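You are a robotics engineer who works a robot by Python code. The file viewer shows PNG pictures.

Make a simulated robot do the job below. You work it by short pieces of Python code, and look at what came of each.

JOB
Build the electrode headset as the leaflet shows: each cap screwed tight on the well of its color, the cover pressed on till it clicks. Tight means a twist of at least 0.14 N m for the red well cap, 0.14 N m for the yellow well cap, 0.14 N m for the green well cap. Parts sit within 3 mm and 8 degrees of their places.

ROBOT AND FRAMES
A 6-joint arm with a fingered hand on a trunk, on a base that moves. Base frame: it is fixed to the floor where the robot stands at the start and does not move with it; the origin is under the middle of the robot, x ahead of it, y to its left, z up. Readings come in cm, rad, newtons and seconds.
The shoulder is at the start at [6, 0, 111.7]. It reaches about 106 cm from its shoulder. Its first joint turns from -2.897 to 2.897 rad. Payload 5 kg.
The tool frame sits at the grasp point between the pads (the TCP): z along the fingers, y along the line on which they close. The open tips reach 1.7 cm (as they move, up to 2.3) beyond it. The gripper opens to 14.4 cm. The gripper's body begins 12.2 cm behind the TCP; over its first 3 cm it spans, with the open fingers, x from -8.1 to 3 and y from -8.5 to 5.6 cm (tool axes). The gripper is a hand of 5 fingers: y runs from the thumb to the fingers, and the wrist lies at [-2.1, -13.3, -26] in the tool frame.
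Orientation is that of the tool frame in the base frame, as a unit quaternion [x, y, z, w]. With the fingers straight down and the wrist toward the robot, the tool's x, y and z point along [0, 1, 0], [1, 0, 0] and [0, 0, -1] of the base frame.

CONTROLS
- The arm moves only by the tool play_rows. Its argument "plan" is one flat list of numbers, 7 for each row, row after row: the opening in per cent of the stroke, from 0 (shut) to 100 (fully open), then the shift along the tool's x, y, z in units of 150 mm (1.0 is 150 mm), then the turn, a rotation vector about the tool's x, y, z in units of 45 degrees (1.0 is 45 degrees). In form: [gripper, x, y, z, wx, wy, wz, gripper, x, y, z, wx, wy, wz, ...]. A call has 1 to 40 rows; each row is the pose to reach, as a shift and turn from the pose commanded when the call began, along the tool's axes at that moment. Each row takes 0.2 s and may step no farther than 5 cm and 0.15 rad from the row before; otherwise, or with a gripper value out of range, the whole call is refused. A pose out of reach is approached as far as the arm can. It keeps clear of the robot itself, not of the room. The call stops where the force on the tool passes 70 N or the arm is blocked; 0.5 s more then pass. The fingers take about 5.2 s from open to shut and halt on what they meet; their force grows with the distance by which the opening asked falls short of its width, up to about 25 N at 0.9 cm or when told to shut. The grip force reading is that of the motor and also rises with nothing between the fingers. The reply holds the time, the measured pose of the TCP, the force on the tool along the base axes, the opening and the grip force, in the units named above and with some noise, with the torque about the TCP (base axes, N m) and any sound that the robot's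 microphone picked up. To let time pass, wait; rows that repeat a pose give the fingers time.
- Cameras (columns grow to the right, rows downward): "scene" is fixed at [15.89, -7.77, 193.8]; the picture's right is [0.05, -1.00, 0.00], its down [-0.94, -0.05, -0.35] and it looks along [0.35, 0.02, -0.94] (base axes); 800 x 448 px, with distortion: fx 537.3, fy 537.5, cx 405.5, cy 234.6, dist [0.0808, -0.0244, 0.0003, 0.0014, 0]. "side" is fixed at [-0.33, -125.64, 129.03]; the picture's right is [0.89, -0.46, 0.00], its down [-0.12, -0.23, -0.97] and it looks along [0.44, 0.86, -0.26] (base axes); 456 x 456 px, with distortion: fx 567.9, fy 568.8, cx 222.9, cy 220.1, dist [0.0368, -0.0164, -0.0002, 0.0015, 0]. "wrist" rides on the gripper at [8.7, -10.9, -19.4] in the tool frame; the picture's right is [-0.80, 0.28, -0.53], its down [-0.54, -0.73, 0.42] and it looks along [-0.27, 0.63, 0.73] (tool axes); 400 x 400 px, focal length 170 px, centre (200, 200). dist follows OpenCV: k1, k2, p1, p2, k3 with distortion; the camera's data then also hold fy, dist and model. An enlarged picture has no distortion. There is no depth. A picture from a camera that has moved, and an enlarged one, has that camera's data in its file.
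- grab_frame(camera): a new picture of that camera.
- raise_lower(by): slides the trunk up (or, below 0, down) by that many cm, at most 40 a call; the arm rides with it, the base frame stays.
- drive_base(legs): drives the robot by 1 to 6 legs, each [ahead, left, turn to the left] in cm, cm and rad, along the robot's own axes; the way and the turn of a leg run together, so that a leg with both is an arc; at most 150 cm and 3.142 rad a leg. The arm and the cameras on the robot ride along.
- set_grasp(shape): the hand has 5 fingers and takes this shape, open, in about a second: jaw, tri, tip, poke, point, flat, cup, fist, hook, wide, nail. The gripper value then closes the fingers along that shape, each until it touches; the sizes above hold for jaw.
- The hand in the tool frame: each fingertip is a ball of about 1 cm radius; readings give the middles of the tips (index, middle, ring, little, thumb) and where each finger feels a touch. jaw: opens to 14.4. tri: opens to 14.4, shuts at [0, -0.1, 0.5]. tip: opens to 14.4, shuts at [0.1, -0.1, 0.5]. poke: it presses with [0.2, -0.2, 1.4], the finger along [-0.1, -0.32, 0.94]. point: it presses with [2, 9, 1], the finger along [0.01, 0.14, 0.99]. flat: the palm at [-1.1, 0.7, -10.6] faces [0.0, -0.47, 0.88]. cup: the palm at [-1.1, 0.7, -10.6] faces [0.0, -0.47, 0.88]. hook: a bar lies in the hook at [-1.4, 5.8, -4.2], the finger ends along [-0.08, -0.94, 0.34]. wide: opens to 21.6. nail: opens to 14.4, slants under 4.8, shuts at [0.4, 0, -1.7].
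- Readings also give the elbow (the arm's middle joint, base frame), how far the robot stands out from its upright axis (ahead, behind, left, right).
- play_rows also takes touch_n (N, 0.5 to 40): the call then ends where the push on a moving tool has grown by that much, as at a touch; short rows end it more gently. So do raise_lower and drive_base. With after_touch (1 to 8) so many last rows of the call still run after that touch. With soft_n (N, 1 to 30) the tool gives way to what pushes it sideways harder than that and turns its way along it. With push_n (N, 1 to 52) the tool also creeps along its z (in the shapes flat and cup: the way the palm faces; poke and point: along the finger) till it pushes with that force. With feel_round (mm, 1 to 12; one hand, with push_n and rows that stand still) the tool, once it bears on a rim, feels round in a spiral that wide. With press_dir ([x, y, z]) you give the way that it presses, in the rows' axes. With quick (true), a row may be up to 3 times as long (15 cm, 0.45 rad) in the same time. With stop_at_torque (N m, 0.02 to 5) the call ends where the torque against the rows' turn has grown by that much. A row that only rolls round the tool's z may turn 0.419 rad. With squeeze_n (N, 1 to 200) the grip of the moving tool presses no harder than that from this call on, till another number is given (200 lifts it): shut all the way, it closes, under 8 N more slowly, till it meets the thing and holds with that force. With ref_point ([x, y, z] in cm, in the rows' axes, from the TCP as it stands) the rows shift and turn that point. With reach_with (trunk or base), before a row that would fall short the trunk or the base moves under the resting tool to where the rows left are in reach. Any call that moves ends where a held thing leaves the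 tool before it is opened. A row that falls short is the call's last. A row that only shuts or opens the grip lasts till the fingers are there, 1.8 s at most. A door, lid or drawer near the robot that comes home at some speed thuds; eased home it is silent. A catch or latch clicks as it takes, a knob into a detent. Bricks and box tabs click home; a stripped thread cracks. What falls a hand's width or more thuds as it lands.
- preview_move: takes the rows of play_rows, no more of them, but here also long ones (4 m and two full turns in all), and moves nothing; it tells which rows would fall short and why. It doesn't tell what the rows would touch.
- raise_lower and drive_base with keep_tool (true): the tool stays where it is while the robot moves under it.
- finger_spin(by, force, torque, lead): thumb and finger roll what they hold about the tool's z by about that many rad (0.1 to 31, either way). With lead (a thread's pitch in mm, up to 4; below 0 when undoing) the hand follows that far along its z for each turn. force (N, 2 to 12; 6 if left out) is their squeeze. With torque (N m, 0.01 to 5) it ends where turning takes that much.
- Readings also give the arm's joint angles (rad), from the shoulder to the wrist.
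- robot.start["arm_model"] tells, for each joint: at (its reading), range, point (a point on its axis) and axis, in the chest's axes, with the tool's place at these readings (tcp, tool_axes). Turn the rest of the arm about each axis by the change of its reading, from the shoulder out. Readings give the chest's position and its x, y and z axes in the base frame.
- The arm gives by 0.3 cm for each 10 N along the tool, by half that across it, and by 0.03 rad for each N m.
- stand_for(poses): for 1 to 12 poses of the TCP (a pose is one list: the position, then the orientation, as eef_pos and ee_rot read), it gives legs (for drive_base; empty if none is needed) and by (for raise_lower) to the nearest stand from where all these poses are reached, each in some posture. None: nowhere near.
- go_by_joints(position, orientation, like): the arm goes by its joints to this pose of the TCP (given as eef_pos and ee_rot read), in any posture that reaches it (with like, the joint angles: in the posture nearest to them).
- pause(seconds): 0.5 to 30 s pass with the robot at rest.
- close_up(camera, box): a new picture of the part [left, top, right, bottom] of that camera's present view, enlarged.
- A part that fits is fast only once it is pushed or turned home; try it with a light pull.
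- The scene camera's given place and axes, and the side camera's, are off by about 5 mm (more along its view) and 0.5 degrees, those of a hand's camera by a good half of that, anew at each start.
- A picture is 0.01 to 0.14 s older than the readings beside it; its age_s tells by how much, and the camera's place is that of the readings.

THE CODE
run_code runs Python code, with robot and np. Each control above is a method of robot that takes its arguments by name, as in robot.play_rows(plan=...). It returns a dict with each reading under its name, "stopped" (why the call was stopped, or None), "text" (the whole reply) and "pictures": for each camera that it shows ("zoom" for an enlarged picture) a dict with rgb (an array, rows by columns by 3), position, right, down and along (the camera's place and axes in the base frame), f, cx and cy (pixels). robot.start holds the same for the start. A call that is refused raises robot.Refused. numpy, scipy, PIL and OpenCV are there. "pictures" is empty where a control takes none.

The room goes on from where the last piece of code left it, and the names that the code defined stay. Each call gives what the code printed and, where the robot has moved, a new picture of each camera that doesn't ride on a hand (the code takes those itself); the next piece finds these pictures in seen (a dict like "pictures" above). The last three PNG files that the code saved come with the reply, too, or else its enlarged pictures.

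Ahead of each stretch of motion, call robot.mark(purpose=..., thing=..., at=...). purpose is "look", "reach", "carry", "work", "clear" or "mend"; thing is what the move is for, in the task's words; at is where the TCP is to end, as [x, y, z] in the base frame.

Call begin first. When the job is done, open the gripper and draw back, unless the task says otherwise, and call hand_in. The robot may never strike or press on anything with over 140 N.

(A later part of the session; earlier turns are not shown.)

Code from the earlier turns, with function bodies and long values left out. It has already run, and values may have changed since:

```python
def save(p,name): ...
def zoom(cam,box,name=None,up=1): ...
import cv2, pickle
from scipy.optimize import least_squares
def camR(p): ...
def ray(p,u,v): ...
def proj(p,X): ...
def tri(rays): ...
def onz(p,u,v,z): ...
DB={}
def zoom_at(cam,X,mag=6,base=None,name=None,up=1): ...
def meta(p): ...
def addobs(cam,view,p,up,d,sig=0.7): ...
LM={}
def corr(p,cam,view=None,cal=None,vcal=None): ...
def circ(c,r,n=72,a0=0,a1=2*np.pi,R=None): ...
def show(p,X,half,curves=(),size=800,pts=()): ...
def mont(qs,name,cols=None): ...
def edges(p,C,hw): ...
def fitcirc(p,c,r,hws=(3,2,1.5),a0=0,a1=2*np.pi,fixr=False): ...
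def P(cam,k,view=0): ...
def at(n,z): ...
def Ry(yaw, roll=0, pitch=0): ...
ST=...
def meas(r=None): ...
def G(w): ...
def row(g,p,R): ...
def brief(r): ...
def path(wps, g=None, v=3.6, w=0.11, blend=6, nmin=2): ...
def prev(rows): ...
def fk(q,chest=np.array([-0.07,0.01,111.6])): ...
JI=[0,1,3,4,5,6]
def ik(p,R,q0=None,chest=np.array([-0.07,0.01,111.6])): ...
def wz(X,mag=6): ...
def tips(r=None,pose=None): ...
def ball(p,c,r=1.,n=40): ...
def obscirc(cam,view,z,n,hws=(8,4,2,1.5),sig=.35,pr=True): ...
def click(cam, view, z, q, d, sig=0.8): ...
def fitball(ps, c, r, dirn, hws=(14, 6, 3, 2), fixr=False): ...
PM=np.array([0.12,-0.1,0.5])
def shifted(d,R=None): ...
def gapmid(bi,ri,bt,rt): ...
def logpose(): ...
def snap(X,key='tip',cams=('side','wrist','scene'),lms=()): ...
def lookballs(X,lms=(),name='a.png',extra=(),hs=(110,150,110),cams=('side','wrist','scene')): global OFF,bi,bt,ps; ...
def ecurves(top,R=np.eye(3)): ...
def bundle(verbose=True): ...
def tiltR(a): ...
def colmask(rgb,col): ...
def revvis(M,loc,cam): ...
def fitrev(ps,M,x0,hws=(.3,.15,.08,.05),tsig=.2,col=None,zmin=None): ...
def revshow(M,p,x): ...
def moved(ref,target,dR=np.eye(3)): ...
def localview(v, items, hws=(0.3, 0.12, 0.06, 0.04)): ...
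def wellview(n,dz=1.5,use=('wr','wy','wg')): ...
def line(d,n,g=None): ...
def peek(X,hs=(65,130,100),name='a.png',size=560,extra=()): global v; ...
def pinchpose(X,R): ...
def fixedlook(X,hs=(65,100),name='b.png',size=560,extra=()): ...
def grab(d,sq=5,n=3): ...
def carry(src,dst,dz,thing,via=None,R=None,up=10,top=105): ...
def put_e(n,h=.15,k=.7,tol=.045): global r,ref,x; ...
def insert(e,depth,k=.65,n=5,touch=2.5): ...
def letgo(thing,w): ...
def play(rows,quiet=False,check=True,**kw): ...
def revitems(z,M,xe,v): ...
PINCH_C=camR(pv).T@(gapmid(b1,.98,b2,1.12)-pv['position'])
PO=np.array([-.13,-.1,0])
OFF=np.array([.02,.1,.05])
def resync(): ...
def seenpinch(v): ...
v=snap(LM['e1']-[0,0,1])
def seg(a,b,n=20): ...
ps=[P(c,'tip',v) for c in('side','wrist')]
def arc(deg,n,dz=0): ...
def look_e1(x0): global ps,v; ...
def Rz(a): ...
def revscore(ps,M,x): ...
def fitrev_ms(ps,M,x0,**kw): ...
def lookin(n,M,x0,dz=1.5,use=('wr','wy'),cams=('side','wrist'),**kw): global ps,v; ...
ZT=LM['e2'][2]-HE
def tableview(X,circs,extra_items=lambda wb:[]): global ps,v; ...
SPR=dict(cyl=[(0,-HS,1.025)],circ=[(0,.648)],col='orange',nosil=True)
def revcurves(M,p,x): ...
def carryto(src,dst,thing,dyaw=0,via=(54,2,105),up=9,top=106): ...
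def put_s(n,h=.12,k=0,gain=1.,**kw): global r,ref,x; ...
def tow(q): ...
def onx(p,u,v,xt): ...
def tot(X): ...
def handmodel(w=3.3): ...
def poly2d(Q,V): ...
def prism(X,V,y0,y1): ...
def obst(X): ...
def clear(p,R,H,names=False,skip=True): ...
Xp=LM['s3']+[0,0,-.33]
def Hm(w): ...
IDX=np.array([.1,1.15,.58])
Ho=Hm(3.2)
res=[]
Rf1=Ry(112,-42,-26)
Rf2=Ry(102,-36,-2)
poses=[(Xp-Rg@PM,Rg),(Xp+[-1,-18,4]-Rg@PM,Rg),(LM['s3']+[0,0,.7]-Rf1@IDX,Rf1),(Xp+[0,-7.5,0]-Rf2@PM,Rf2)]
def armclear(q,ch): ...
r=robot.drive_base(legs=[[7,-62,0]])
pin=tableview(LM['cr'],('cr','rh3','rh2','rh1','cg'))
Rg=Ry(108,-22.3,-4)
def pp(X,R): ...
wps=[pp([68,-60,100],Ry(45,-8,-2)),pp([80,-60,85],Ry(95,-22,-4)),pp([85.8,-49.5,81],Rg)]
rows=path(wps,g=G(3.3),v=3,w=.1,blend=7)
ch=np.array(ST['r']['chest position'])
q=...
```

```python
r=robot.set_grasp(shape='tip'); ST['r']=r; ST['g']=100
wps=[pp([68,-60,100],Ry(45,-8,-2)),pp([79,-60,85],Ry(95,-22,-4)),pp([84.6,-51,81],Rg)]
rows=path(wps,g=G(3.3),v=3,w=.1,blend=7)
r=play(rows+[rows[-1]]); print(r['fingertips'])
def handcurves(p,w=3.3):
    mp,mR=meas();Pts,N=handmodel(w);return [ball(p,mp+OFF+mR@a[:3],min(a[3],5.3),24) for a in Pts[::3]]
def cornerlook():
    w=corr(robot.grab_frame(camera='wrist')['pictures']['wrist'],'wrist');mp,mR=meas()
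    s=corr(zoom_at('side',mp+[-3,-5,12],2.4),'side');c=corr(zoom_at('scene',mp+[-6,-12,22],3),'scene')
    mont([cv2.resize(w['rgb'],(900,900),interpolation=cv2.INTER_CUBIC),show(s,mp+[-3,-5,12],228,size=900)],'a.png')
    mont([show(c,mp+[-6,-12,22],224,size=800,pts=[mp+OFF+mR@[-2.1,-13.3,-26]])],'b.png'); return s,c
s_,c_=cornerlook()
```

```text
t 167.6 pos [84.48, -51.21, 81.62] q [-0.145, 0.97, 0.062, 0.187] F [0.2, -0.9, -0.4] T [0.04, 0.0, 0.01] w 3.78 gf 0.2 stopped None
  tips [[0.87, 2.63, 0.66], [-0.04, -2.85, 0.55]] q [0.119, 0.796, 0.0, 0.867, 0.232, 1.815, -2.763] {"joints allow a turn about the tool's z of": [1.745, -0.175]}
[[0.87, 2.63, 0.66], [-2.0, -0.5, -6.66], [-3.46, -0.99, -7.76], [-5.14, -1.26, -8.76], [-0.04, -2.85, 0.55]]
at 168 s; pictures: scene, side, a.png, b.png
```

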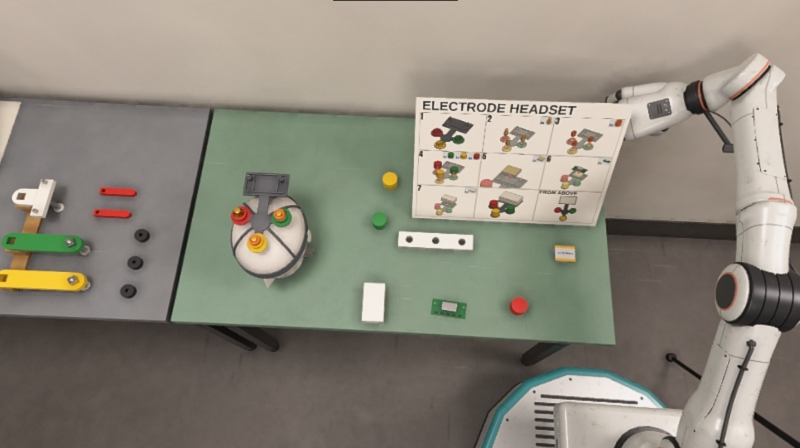

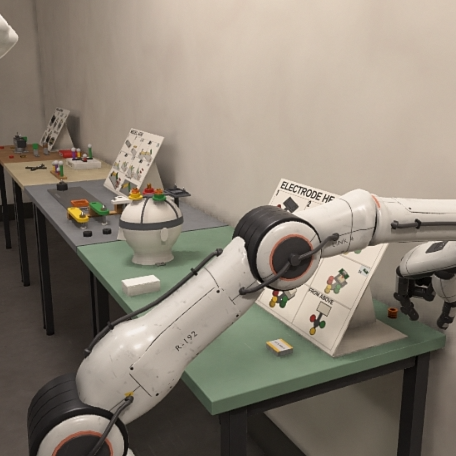

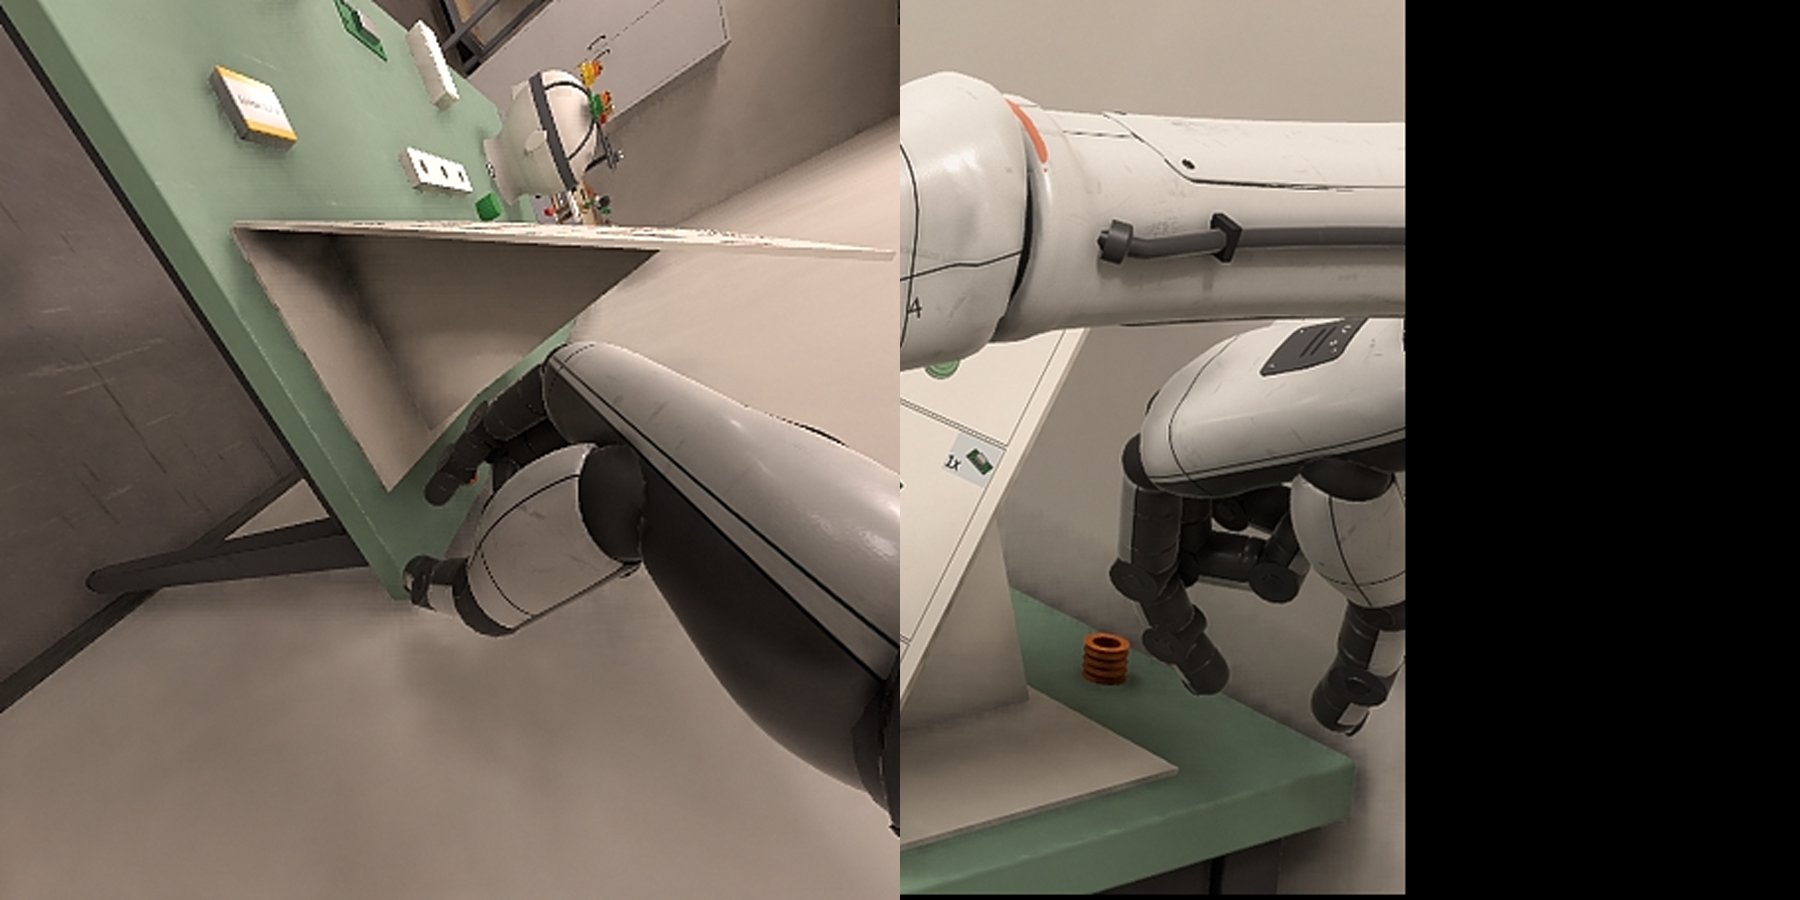

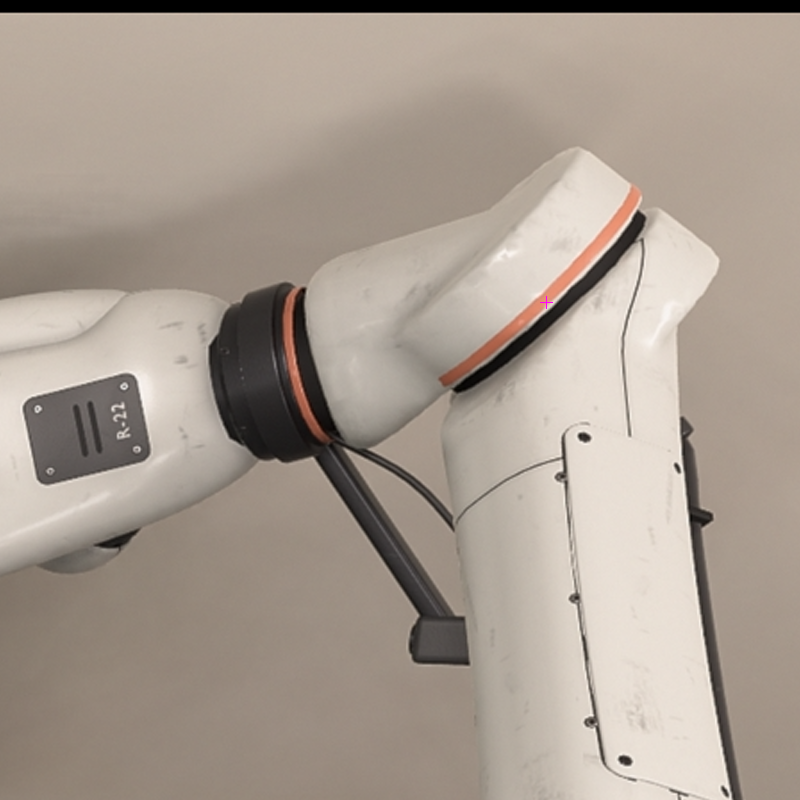

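```python
wb=robot.grab_frame(camera='wrist')['pictures']['wrist'];w=corr(wb,'wrist')
def ony(p,u,v,y): o,d=ray(p,u,v);return o+d*(y-o[1])/d[1]
print('apex',ony(w,660/2.25,250/2.25,-39.75),'corner',onz(w,432/2.25,430/2.25,76.31),'foot',onz(w,388/2.25,490/2.25,76.31))
def trimodel(w=3.3):
    Pts,N=handmodel(w);k=(w-3.3)/2;keep=[i for i,n in enumerate(N) if n not in('idx','mid')];Pts=list(Pts[keep]);N=[N[i] for i in keep]
    for n,c in {'idx':[(1.33,2.65+k,.58,1.1),(1.35,3.8+.9*k,-1.1,1.3),(1.4,5.05+.6*k,-4.5,1.4),(1.4,3.6,-10.5,1.6)],'mid':[(-1.33,2.75+k,.6,1.1),(-1.33,4.45+.9*k,-.8,1.3),(-1.33,6.4+.6*k,-4.5,1.4),(-1.3,3.9,-10.3,1.6)]}.items():
        for a,b in zip(c[:-1],c[1:]):
            m=max(2,int(np.linalg.norm(np.subtract(a,b)[:3])/.8)+1);Pts+=list(np.linspace(a,b,m));N+=[n]*m
    Pts=np.array(Pts);Pts[:,3]=np.minimum(Pts[:,3],6.5);return Pts,N
mp,mR=meas();print('open here',clear(mp+OFF,mR,trimodel(14),True,False))
Ht=trimodel(3.2)
def tripose(R,xs=0,zi=1.17):
    c=np.array([xs,.12,.5]);p_=LM['s3']-R@c;p_[2]=ZT+zi-(R@[1.3,1.5,.56])[2];return p_
res=[]
for yaw in (104,108,112,116):
    for pitch in (-8,-10):
        for roll in np.arange(-26,-12,1.):
            for xs in (-.4,-.2,0,.2):
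                R=Ry(yaw,roll,pitch);p_=tripose(R,xs);res.append((clear(p_,R,Ht),yaw,pitch,roll,xs))
res.sort(reverse=True)
for a in res[:5]+[a for a in res if a[1]==108 and a[4]==0][:2]+[a for a in res if a[1]==112 and a[4]==-.2][:2]:
    R=Ry(a[1],a[3],a[2]);p_=tripose(R,a[4]);print(a,clear(p_,R,Ht,True),[round((p_+R@t)[2]-ZT,2) for t in([1.3,1.5,.56],[-1.3,1.5,.56],[0,-1.85,.42],[0,-2.4,1.85])])
z1=corr(zoom_at('wrist',np.array([79,-39.75,86.]),2.2,wb),'wrist')
mont([show(z1,[79,-39.75,86.],200,[seg(np.array([81.55,-39.75,76]),np.array([75.8,-39.75,97.5]),40)]+handcurves(z1),900),show(s_,mp+[-3,-3,10],190,handcurves(s_),900)],'a.png')
```

```text
apex [ 75.572 -39.75   96.449] corner [ 81.573 -39.553  76.31 ] foot [ 82.362 -48.13   76.31 ]
open here {'wall': (2.69, 'little'), 'leaf': (3.8, 'palm'), 'wedge': (2.26, 'mid'), 'foot': (3.75, 'idx'), 'table': (4.06, 'idx')}
(0.36, 108, -10, np.float64(-23.0), -0.2) {'wall': (0.4, 'little'), 'leaf': (4.9, 'wrist'), 'wedge': (0.36, 'palm'), 'foot': (3.85, 'idx'), 'table': (2.56, 'thumb')} [np.float64(1.17), np.float64(2.17), np.float64(1.22), np.float64(-0.18)]
(0.35, 108, -8, np.float64(-22.0), -0.2) {'wall': (0.35, 'little'), 'leaf': (4.11, 'wrist'), 'wedge': (0.43, 'palm'), 'foot': (3.79, 'idx'), 'table': (2.79, 'thumb')} [np.float64(1.17), np.float64(2.13), np.float64(1.31), np.float64(-0.07)]
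(0.35, 108, -10, np.float64(-24.0), 0) {'wall': (0.36, 'little'), 'leaf': (4.87, 'wrist'), 'wedge': (0.35, 'palm'), 'foot': (3.83, 'idx'), 'table': (2.55, 'thumb')} [np.float64(1.17), np.float64(2.21), np.float64(1.23), np.float64(-0.15)]
(0.35, 104, -10, np.float64(-22.0), -0.4) {'wall': (0.37, 'little'), 'leaf': (4.15, 'wrist'), 'wedge': (0.35, 'palm'), 'foot': (3.89, 'idx'), 'table': (2.56, 'thumb')} [np.float64(1.17), np.float64(2.13), np.float64(1.2), np.float64(-0.21)]
(0.34, 108, -10, np.float64(-22.0), -0.4) {'wall': (0.34, 'wrist'), 'leaf': (4.93, 'wrist'), 'wedge': (0.36, 'palm'), 'foot': (3.87, 'idx'), 'table': (2.56, 'thumb')} [np.float64(1.17), np.float64(2.13), np.float64(1.2), np.float64(-0.21)]
(0.35, 108, -10, np.float64(-24.0), 0) {'wall': (0.36, 'little'), 'leaf': (4.87, 'wrist'), 'wedge': (0.35, 'palm'), 'foot': (3.83, 'idx'), 'table': (2.55, 'thumb')} [np.float64(1.17), np.float64(2.21), np.float64(1.23), np.float64(-0.15)]
(0.31, 108, -8, np.float64(-23.0), 0) {'wall': (0.31, 'little'), 'leaf': (4.07, 'wrist'), 'wedge': (0.42, 'palm'), 'foot': (3.77, 'idx'), 'table': (2.78, 'thumb')} [np.float64(1.17), np.float64(2.18), np.float64(1.33), np.float64(-0.05)]
(0.04, 112, -10, np.float64(-25.0), -0.2) {'wall': (0.08, 'wrist'), 'leaf': (5.55, 'wrist'), 'wedge': (0.04, 'palm'), 'foot': (3.77, 'idx'), 'table': (2.55, 'thumb')} [np.float64(1.17), np.float64(2.25), np.float64(1.25), np.float64(-0.12)]
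(-0.04, 112, -8, np.float64(-24.0), -0.2) {'wall': (-0.04, 'wrist'), 'leaf': (4.74, 'wrist'), 'wedge': (0.09, 'palm'), 'foot': (3.72, 'idx'), 'table': (2.78, 'thumb')} [np.float64(1.17), np.float64(2.22), np.float64(1.35), np.float64(-0.02)]
at 168 s; pictures: a.png
```

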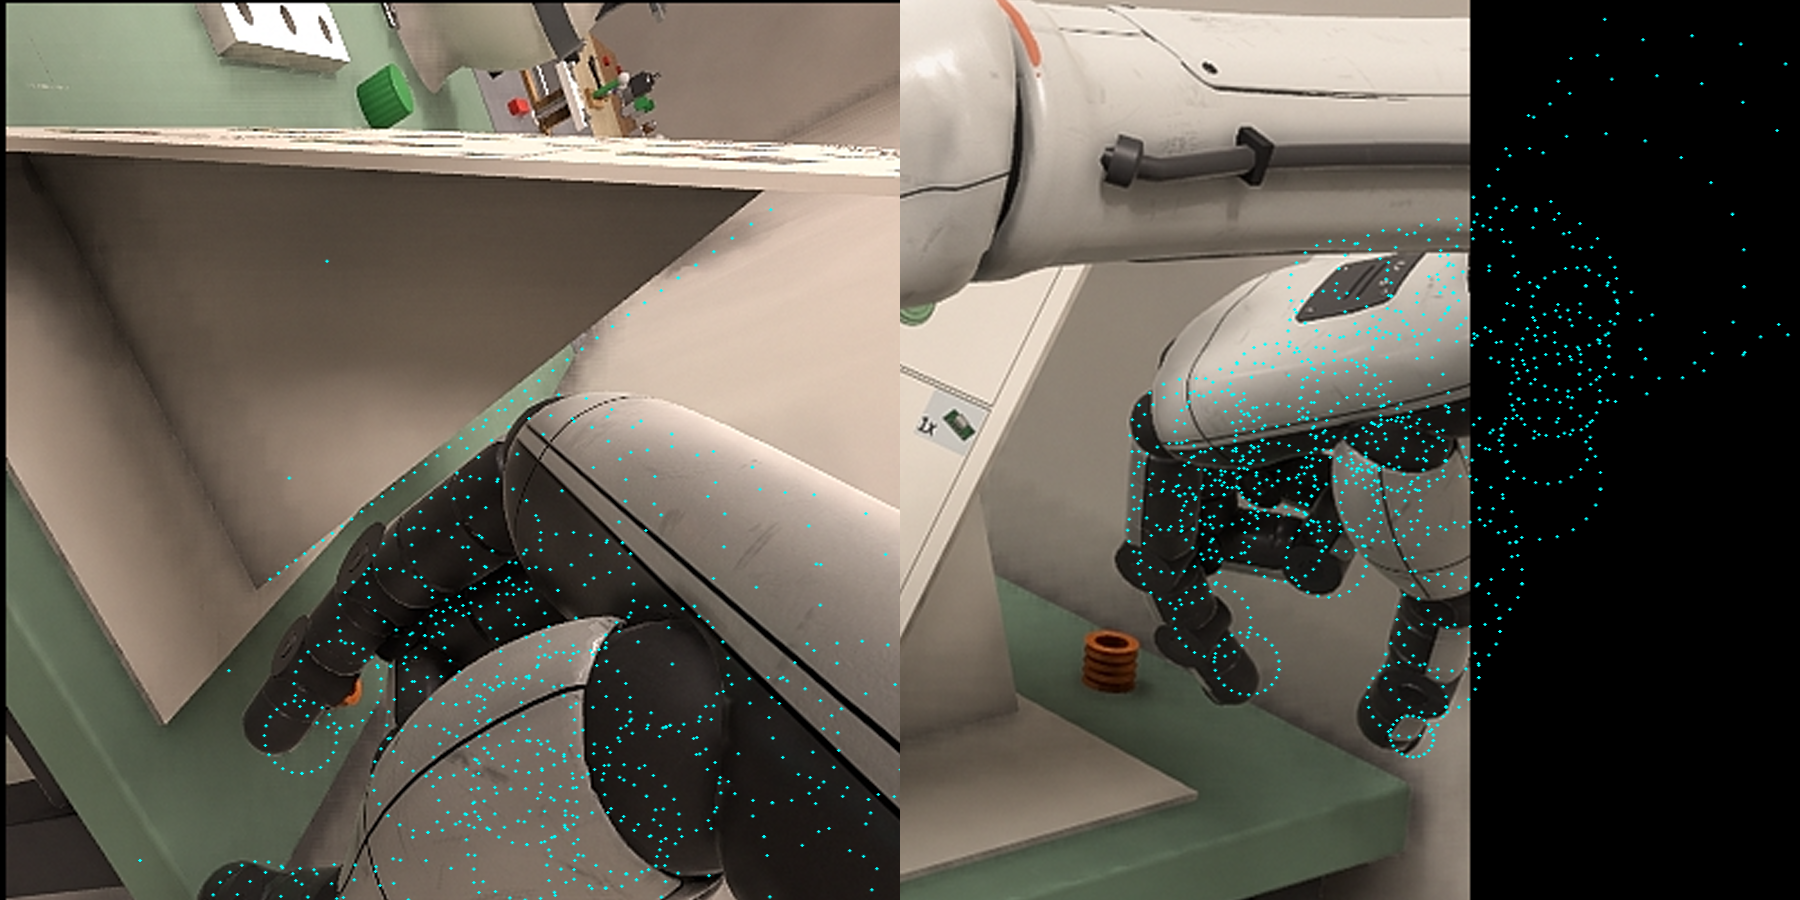

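```python
Rg=Ry(107,-22,-6.5);Pg=tripose(Rg,-.15,1.2);print(Pg,clear(Pg,Rg,Ht,True))
r=robot.set_grasp(shape='tri'); ST['r']=r; ST['g']=100; resync()
rows=path([(Pg+[-.9,-7,2.8],Rg)],g=G(3.7),v=.36,w=.02); print(len(rows))
print(min(clear(p_,R_,trimodel(max(3.7,14-.5*i)),False,False) for i,(g,p_,R_) in enumerate(rows)))
r=play(rows+[rows[-1]],touch_n=4); print(r['fingertips'])
FOOT=np.array([82.35,-48.15,76.31])
def s3view(name='a.png'):
    global v,ps
    logpose(); v=snap(LM['s3'],cams=('side','wrist')); wb=robot.grab_frame(camera='wrist')['pictures']['wrist']
    zf=zoom_at('wrist',FOOT,4,wb)
    localview(v,[(DB[('wrist',v,'tip')],circ(LM['s3'],.648,70),'orange'),(DB[('wrist',v,'tip')],circ(LM['s3'],1.025,70),'orange'),(zf,seg(FOOT,FOOT+[0,4,0]),'any')],hws=(.4,.25,.12,.06,.04))
    ps=[P(c,'tip',v) for c in('side','wrist')];pin=seenpinch(v)
    s2=corr(zoom_at('side',np.array([82,-40,86.]),3),'side');w2=corr(zoom_at('wrist',np.array([82,-39,82.]),2.5,wb),'wrist',v)
    mont([show(p,LM['s3'],h,[circ(LM['s3'],.648,30)],600,pts=[pin]) for p,h in zip(ps,(150,190))]+[cv2.resize(a['rgb'],(600,600),interpolation=cv2.INTER_CUBIC) for a in(s2,w2)],name,2)
    mp,mR=meas();p_=pin-mR@PT;print('seen tcp',p_,'to go',Pg-p_,clear(p_,mR,Ht,True));return p_
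PT=np.array([.07,0,.56])   # the seen pinch point in the tool frame
ptcp=s3view()
```

```text
[ 86.643 -39.133  78.04 ] {'wall': (0.35, 'little'), 'leaf': (3.27, 'wrist'), 'wedge': (0.4, 'palm'), 'foot': (3.76, 'idx'), 'table': (2.98, 'thumb')}
19
1.25
t 174.9 pos [85.74, -46.23, 80.87] q [-0.137, 0.97, 0.086, 0.179] F [0.5, -0.4, 0.2] T [-0.02, -0.02, 0.0] w 3.9 gf 0.0 stopped None
  tips [[1.15, 2.87, 0.52], [-0.03, -3.0, 0.48]] q [0.059, 0.855, 0.0, 0.806, 0.297, 1.778, -2.681] {"joints allow a turn about the tool's z of": [1.571, -0.175]}
[[1.15, 2.87, 0.52], [-1.21, 2.8, 0.53], [-3.61, -0.99, -7.87], [-5.22, -1.14, -8.8], [-0.03, -3.0, 0.48]]
view [ 0.037 -0.305 -0.763] [0.017 0.075 0.02 ] [36, 15, 20] 0.2
seen tcp [ 85.27  -46.611  81.384] to go [ 1.373  7.478 -3.344] {'wall': (1.72, 'little'), 'leaf': (4.08, 'palm'), 'wedge': (2.56, 'idx'), 'foot': (7.1, 'idx'), 'table': (6.34, 'thumb')}
at 175 s; pictures: scene, side, a.png
```

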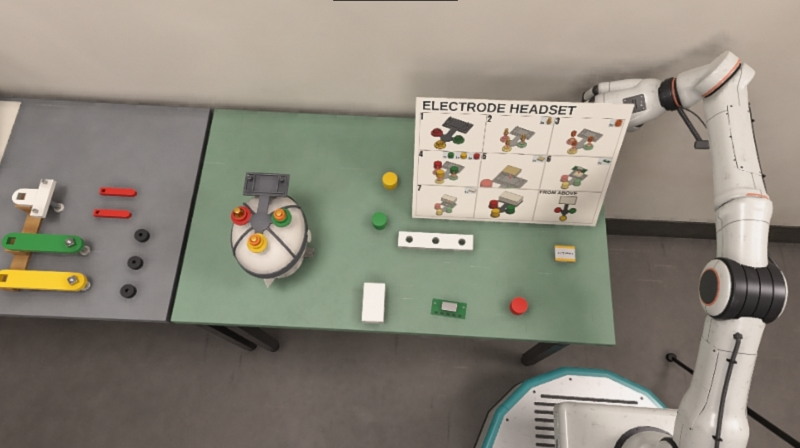

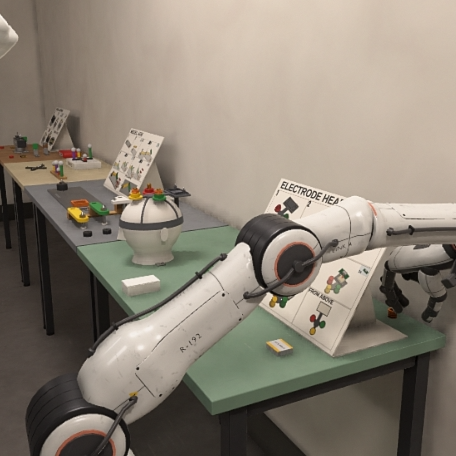

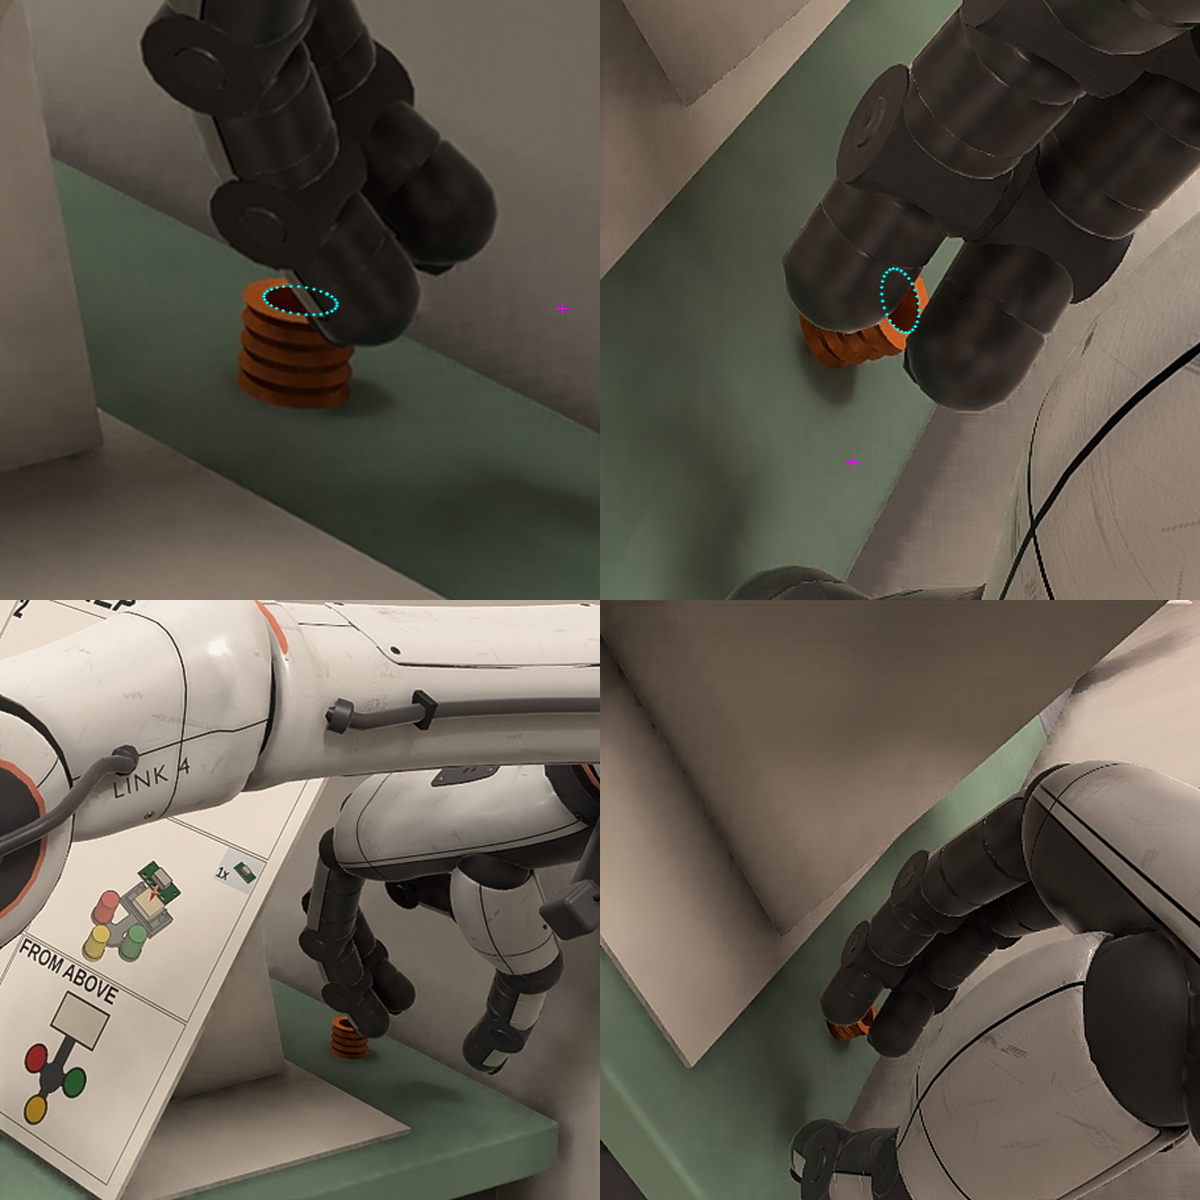

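```python
rows=path([(Pg+[-.3,0,2.4],Rg)],v=.5,w=.02); print(len(rows),[clear(p_,R_,Ht,False,False) for g,p_,R_ in rows][::3])
r=play(rows+[rows[-1]],touch_n=2.5)
def s3view(name='a.png'):
    global v,ps
    logpose(); v=snap(LM['s3'],cams=('side','wrist')); wb=robot.grab_frame(camera='wrist')['pictures']['wrist']
    z=DB[('wrist',v,'tip')]
    localview(v,revitems(z,SPR,np.r_[LM['s3'],0,0],v),hws=(.25,.12,.06,.04))
    ps=[P(c,'tip',v) for c in('side','wrist')];pin=seenpinch(v);mp,mR=meas();p_=pin-mR@PT;T=np.array(ST['r']['fingertips'])
    bs=[fitball(ps,p_+mR@T[i],rad,mR@np.array(dr),hws=(8,4,2),fixr=True)[0] for i,rad,dr in((0,.98,[0,-.8,.6]),(1,.98,[0,-.8,.6]),(4,1.12,[.2,.9,.3]))]
    print('ball-pred',[(b-(p_+mR@T[i])).round(2) for b,i in zip(bs,(0,1,4))])
    s2=corr(zoom_at('side',np.array([82,-40,86.]),3),'side');w2=corr(zoom_at('wrist',np.array([82,-39,82.]),2.5,wb),'wrist',v)
    mont([show(p,LM['s3'],h,[circ(LM['s3'],.648,30)]+[ball(p,b,rr) for b,rr in zip(bs,(.98,.98,1.12))],600,pts=[pin]) for p,h in zip(ps,(150,190))]+[cv2.resize(a['rgb'],(600,600),interpolation=cv2.INTER_CUBIC) for a in(s2,w2)],name,2)
    print('seen tcp',p_,'to go',Pg-p_,clear(p_,mR,Ht,True));return p_,bs
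ptcp,bs=s3view()
```

```text
18 [1.24, 1.15, 1.02, 0.9, 0.64, 0.67]
t 178.9 pos [86.48, -39.19, 80.43] q [-0.137, 0.97, 0.086, 0.179] F [-0.8, 0.1, -0.5] T [0.02, 0.05, -0.01] w 3.9 gf 0.1 stopped None
  tips [[1.15, 2.87, 0.52], [-0.03, -3.0, 0.48]] q [-0.04, 0.885, 0.0, 0.764, 0.333, 1.691, -2.567] {"joints allow a turn about the tool's z of": [1.571, -0.175]}
view [-0.037  0.031 -0.017] [-0.033 -0.029 -0.   ] [15, 12, 20] 0.66
ball [ 84.532 -36.884  80.014   0.98 ] [7, 47] 0.4163890953488508
ball [ 87.114 -35.73   80.443   0.98 ] [10, 45] 0.35708052407843893
ball [ 87.632 -41.728  79.523   1.12 ] [10, 21] 0.29197242353595604
ball-pred [array([-0.19, -0.23,  0.08]), array([ 0.25,  0.43, -0.35]), array([ 0.12,  0.22, -0.19])]
seen tcp [ 86.437 -39.216  80.497] to go [ 0.205  0.082 -2.457] {'wall': (0.55, 'little'), 'leaf': (3.15, 'wrist'), 'wedge': (0.86, 'palm'), 'foot': (6.22, 'idx'), 'table': (5.42, 'thumb')}
at 179 s; pictures: scene, side, a.png
```

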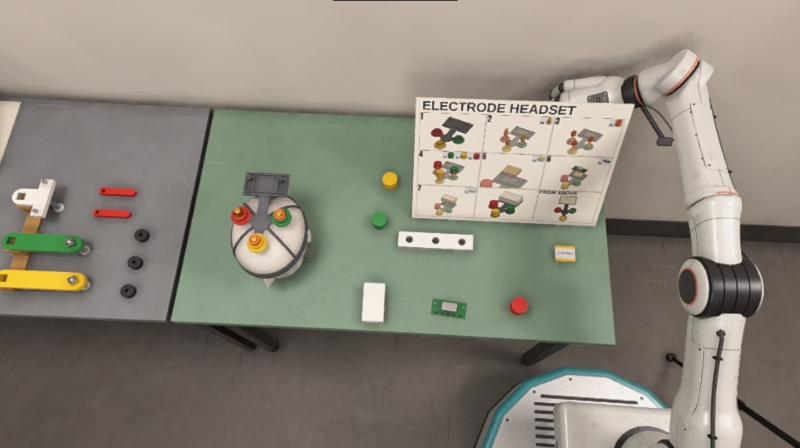

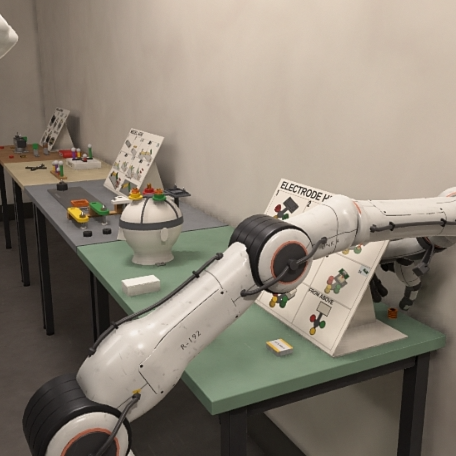

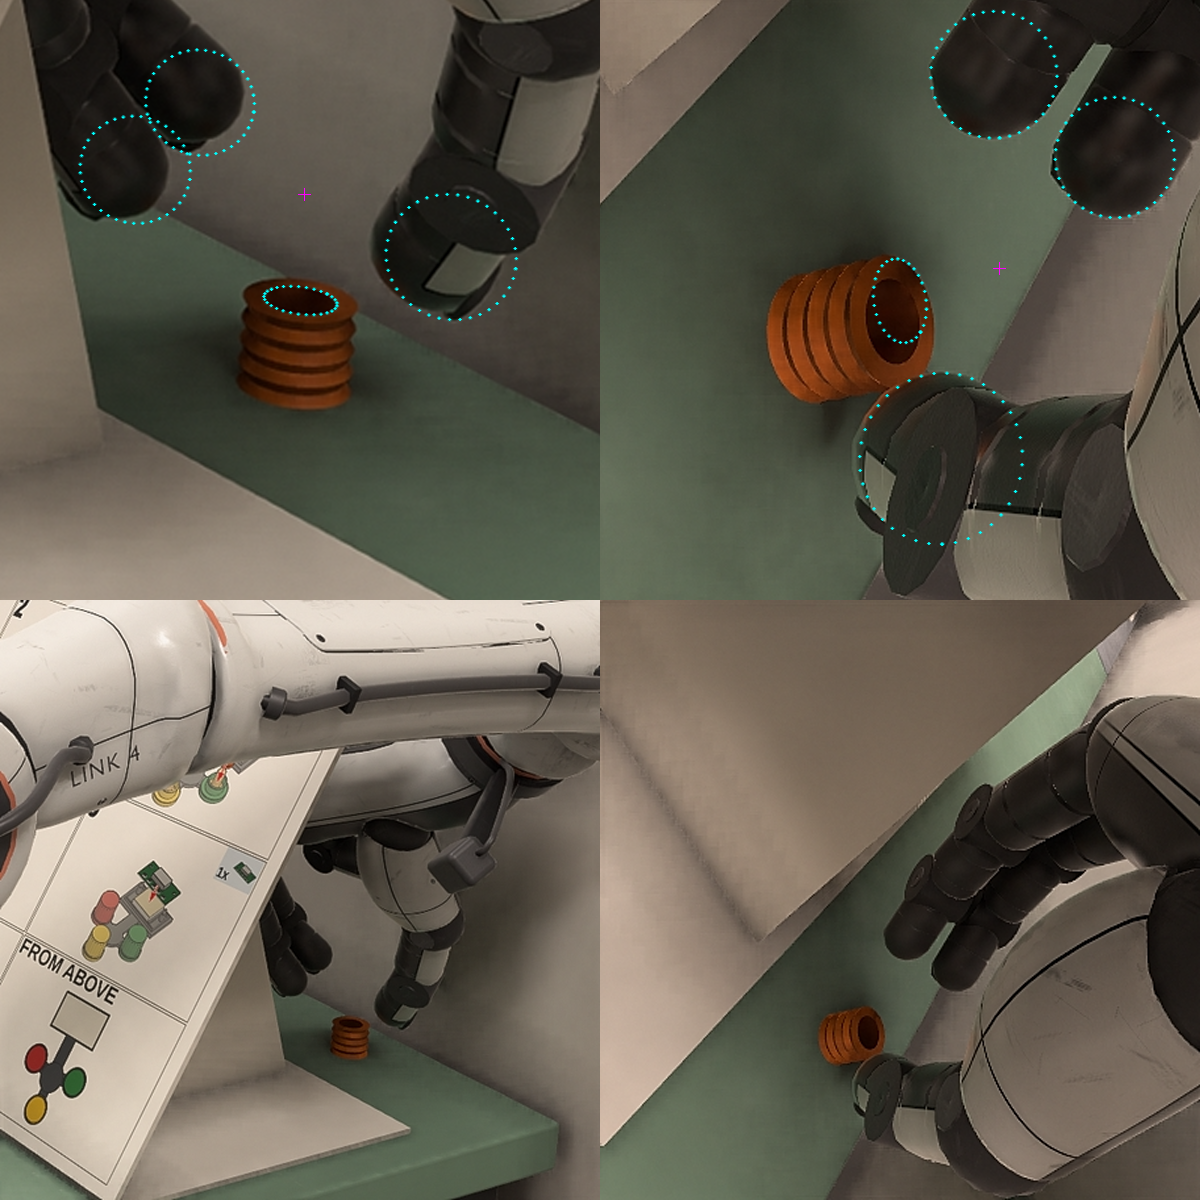

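```python
def handsolve(v,sideclicks,wclick,hs=(150,190),size=600):
    zs_=corr(DB[('side',v,'tip')],'side');zw=corr(DB[('wrist',v,'tip')],'wrist');zwv=P('wrist','tip',v)
    qs=show(zs_,LM['s3'],hs[0],size=size);qw=show(zwv,LM['s3'],hs[1],size=size)
    for k in('position','right','down','along'): qw[k]=zw[k]
    mp,mR=meas();p0=zw['position']+camR(zw)@PINCH_C-mR@PT;T=np.array(ST['r']['fingertips'])
    f=lambda d:np.concatenate([(proj(qs,p0+d+mR@T[i])[0]-c)/3 for i,c in sideclicks.items()]+[proj(qw,LM['s3']-d)[0]-wclick,d/.4])
    s=least_squares(f,np.zeros(3));print('shift',s.x,s.fun.round(1));return p0+s.x
ptcp=handsolve(v,{0:(114,165),1:(190,92),4:(437,251)},(293,322))
print(ptcp,Pg-ptcp,clear(ptcp,meas()[1],Ht,True))
```

```text
shift [-0.036  0.411 -0.133] [ 0.  -0.4 -0.9 -0.2 -0.9 -0.9  0.3 -0.6 -0.1  1.  -0.3]
[ 86.393 -38.751  80.407] [ 0.25  -0.382 -2.367] {'wall': (0.59, 'little'), 'leaf': (2.75, 'wrist'), 'wedge': (0.79, 'palm'), 'foot': (6.13, 'idx'), 'table': (5.33, 'thumb')}
at 179 s; pictures: none, as the robot has not moved
```

```python
d=Pg-ptcp
rows=path([(ST['p']+d*[.8,.9,.97],ST['R'])],v=.3)
r=play(rows+[rows[-1]]*2,touch_n=2.5)
def s3look():
    global v
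    logpose(); v=snap(LM['s3'],cams=('side','wrist'))
    mont([show(P(c,'tip',v),LM['s3'],h,[circ(LM['s3'],.648,30)],800) for c,h in zip(('side','wrist'),(150,190))],'a.png')
s3look()
```

```text
t 181.9 pos [86.48, -39.67, 78.15] q [-0.137, 0.971, 0.085, 0.179] F [0.1, -0.6, 2.4] T [-0.05, -0.02, -0.03] w 3.74 gf 0.1 stopped stopped in row 13: the force on the tool changed by as much as was asked; the commanded pose now lies on the row's line, as far along as the tool got
  tips [[1.15, 2.87, 0.52], [-0.03, -3.0, 0.48]] q [-0.035, 0.89, 0.0, 0.808, 0.356, 1.653, -2.592] {'touch': [None, None, None, None, [0.53, -3.44, 1.77]], "joints allow a turn about the tool's z of": [1.571, -0.175], 'stopped in row 13': "the force on the tool changed by as much as was asked; the commanded pose now lies on the row's line, as far along as the tool got"}
at 182 s; pictures: scene, side, a.png
```

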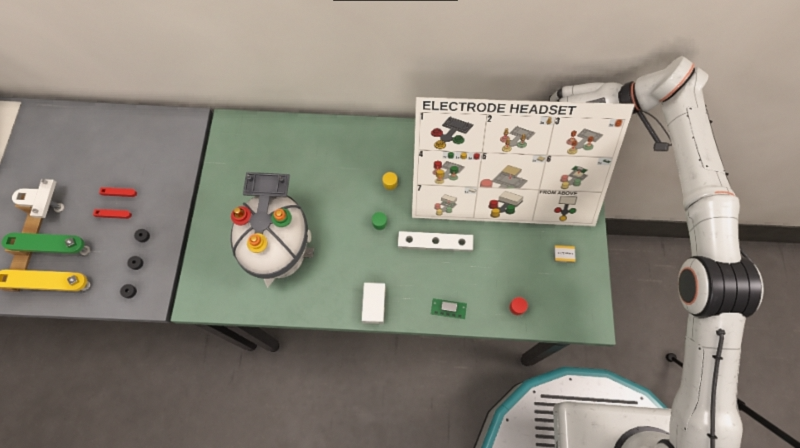

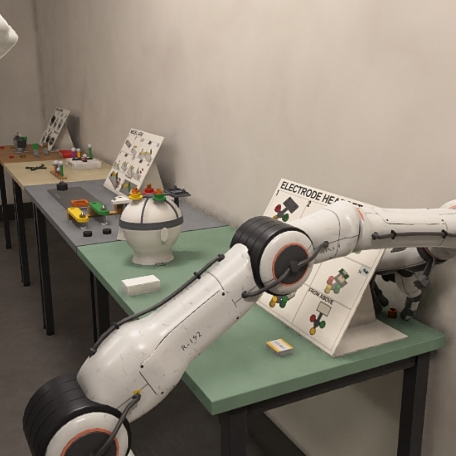

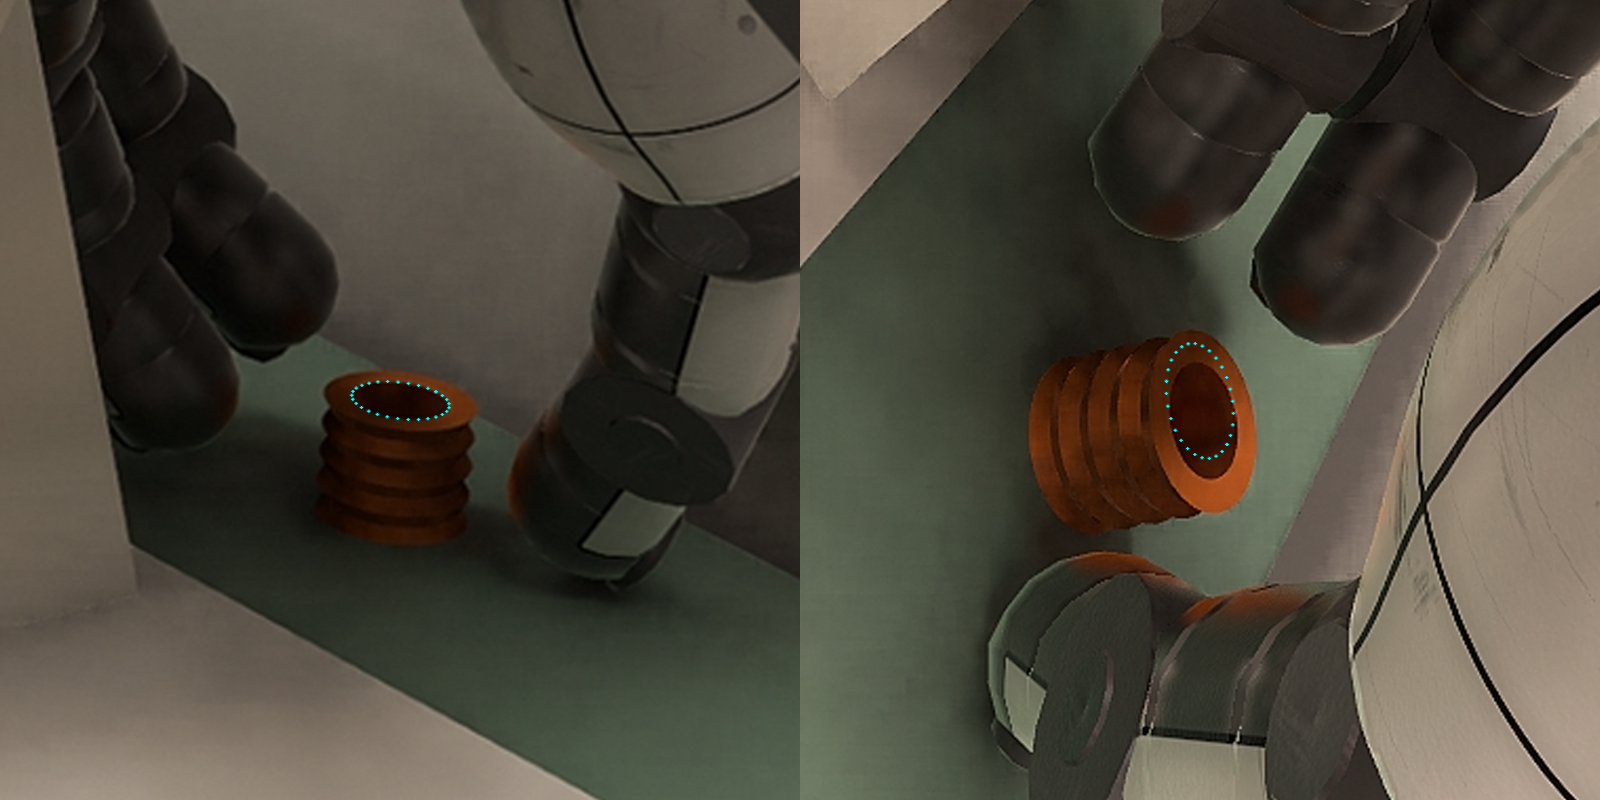

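```python
ptcp=handsolve(v,{0:(165,380),1:(263,277),4:(597,497)},(403,420),size=800)
d=Pg-ptcp;print(d,'spring in tool',meas()[1].T@(LM['s3']-[0,0,.3]-ptcp))
if np.hypot(*d[:2])<.35:
    p1=ST['p']+[d[0]*.5,d[1]*.5,.07]
    r=play([(ST['g'],p1,ST['R'])]+[(0,p1,ST['R'])]*5,squeeze_n=4); print(r['fingertips'])
    s3look()
```

```text
shift [ 0.024  0.44  -0.255] [ 0.7 -0.9  0.4  1.  -1.3 -1.3  0.3 -0.2  0.1  1.1 -0.6]
[ 0.071 -0.053 -0.079] spring in tool [-0.086  0.009  0.804]
t 184.4 pos [86.52, -39.61, 78.29] q [-0.136, 0.971, 0.087, 0.179] F [-0.3, 0.6, 2.6] T [0.07, 0.02, 0.01] w 0.76 gf 4.1 stopped None
  tips [[1.18, 1.04, 0.61], [-0.01, -1.34, 0.37]] q [-0.033, 0.888, 0.0, 0.808, 0.358, 1.655, -2.595] {'mean force': [-0.25, 0.16, 2.65], 'touch': [[0.39, 0.88, 0.86], [-0.83, 1.31, 1.38], None, None, [-0.15, -0.47, 0.69]], "joints allow a turn about the tool's z of": [1.571, -0.175]}
[[1.18, 1.04, 0.61], [-1.2, 1.59, 0.51], [-3.47, -0.76, -8.76], [-5.17, -1.02, -9.62], [-0.01, -1.34, 0.37]]
at 184 s; pictures: scene, side, a.png
```

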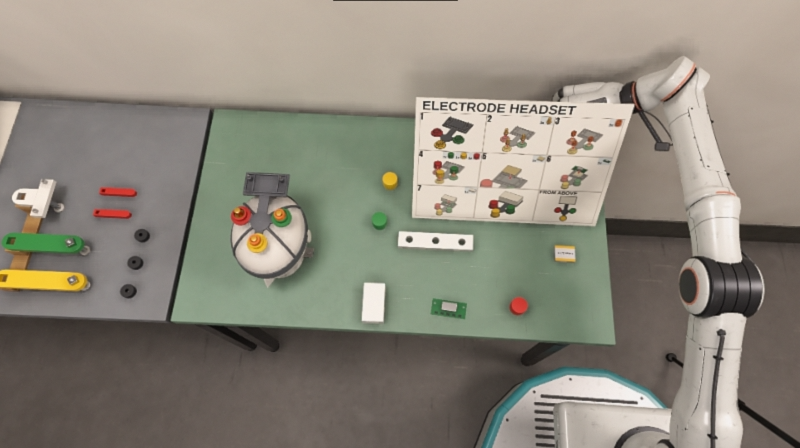

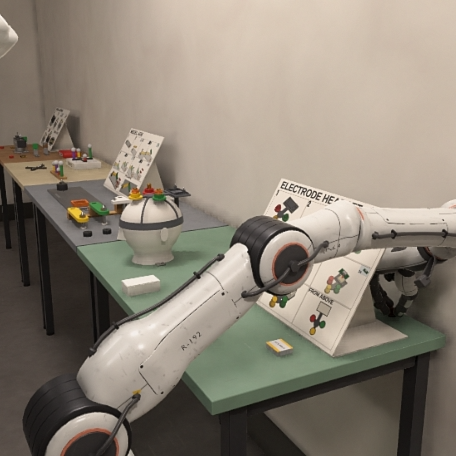

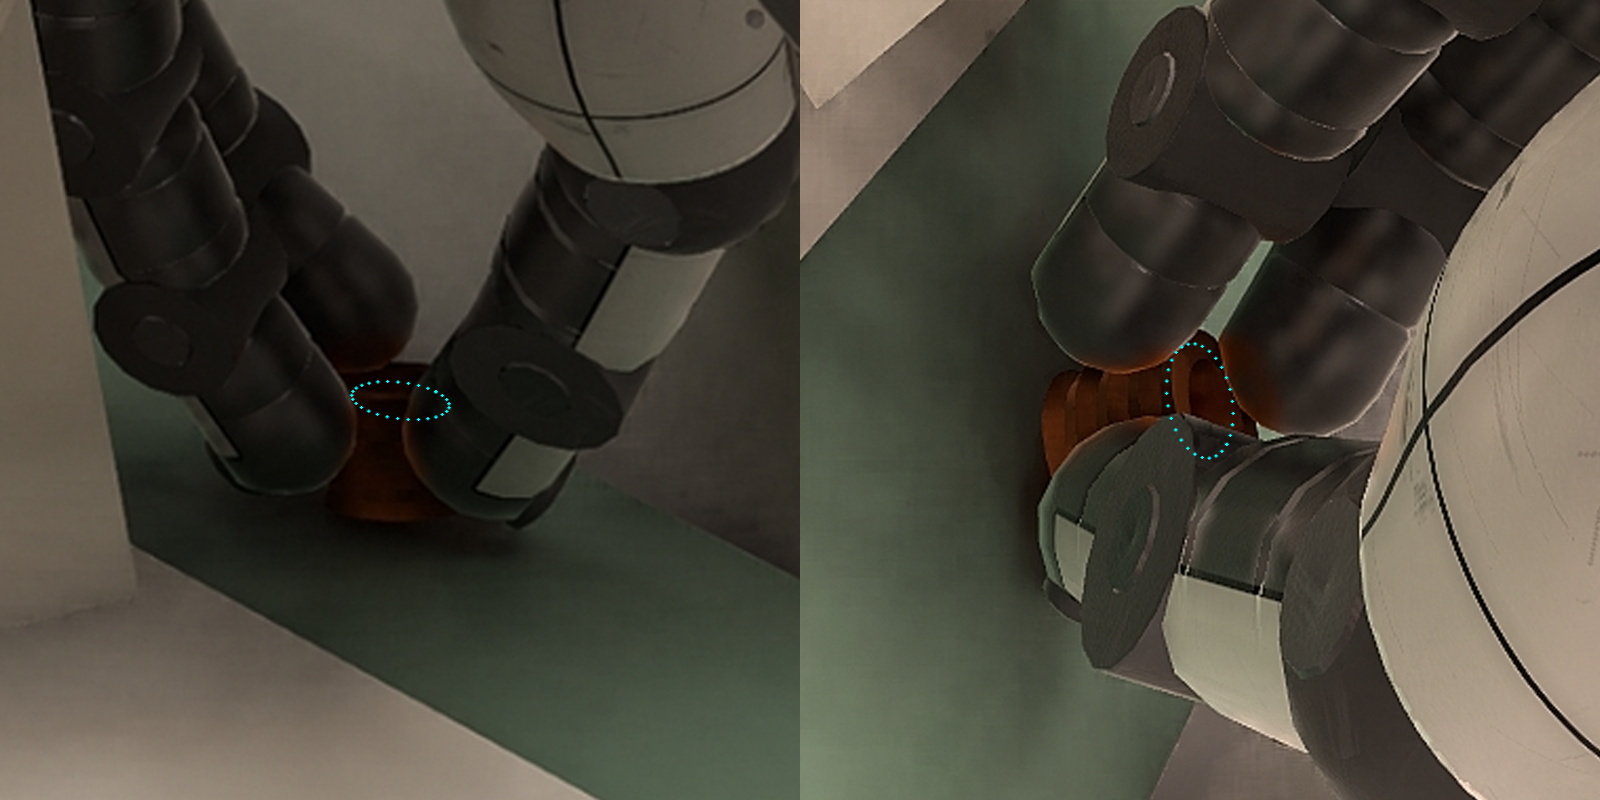

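```python
robot.mark(purpose='carry',thing='spring',at=[84,-46.5,78.3])
r=play(line([0,0,.35],3)); print(r['fingertips'])
def bright(q,g=.55):
    q=dict(q);q['rgb']=(255*(q['rgb']/255.)**g).astype(np.uint8);return q
def s3look(X=None,size=640):
    global v
    X=LM['s3'] if X is None else X
    logpose(); v=snap(X,cams=('side','wrist'))
    mont([show(bright(P(c,'tip',v)),X,h,[circ(X,.648,30)],size) for c,h in zip(('side','wrist'),(150,190))],'a.png')
s3look()
```

```text
t 185.5 pos [86.61, -39.56, 78.56] q [-0.137, 0.971, 0.086, 0.179] F [0.0, -0.1, 0.9] T [0.0, 0.0, -0.03] w 0.66 gf 3.5 stopped None
  tips [[1.18, 1.04, 0.61], [-0.01, -1.34, 0.37]] q [-0.033, 0.892, 0.0, 0.798, 0.351, 1.662, -2.59] {'touch': [[0.35, 0.86, 0.89], [-0.61, 1.25, 1.64], None, None, [-0.1, -0.39, 0.79]], "joints allow a turn about the tool's z of": [1.571, -0.175]}
[[1.18, 1.04, 0.61], [-1.19, 1.69, 0.59], [-3.59, -0.74, -8.73], [-5.23, -1.0, -9.51], [-0.01, -1.34, 0.37]]
at 185 s; pictures: scene, side, a.png
```

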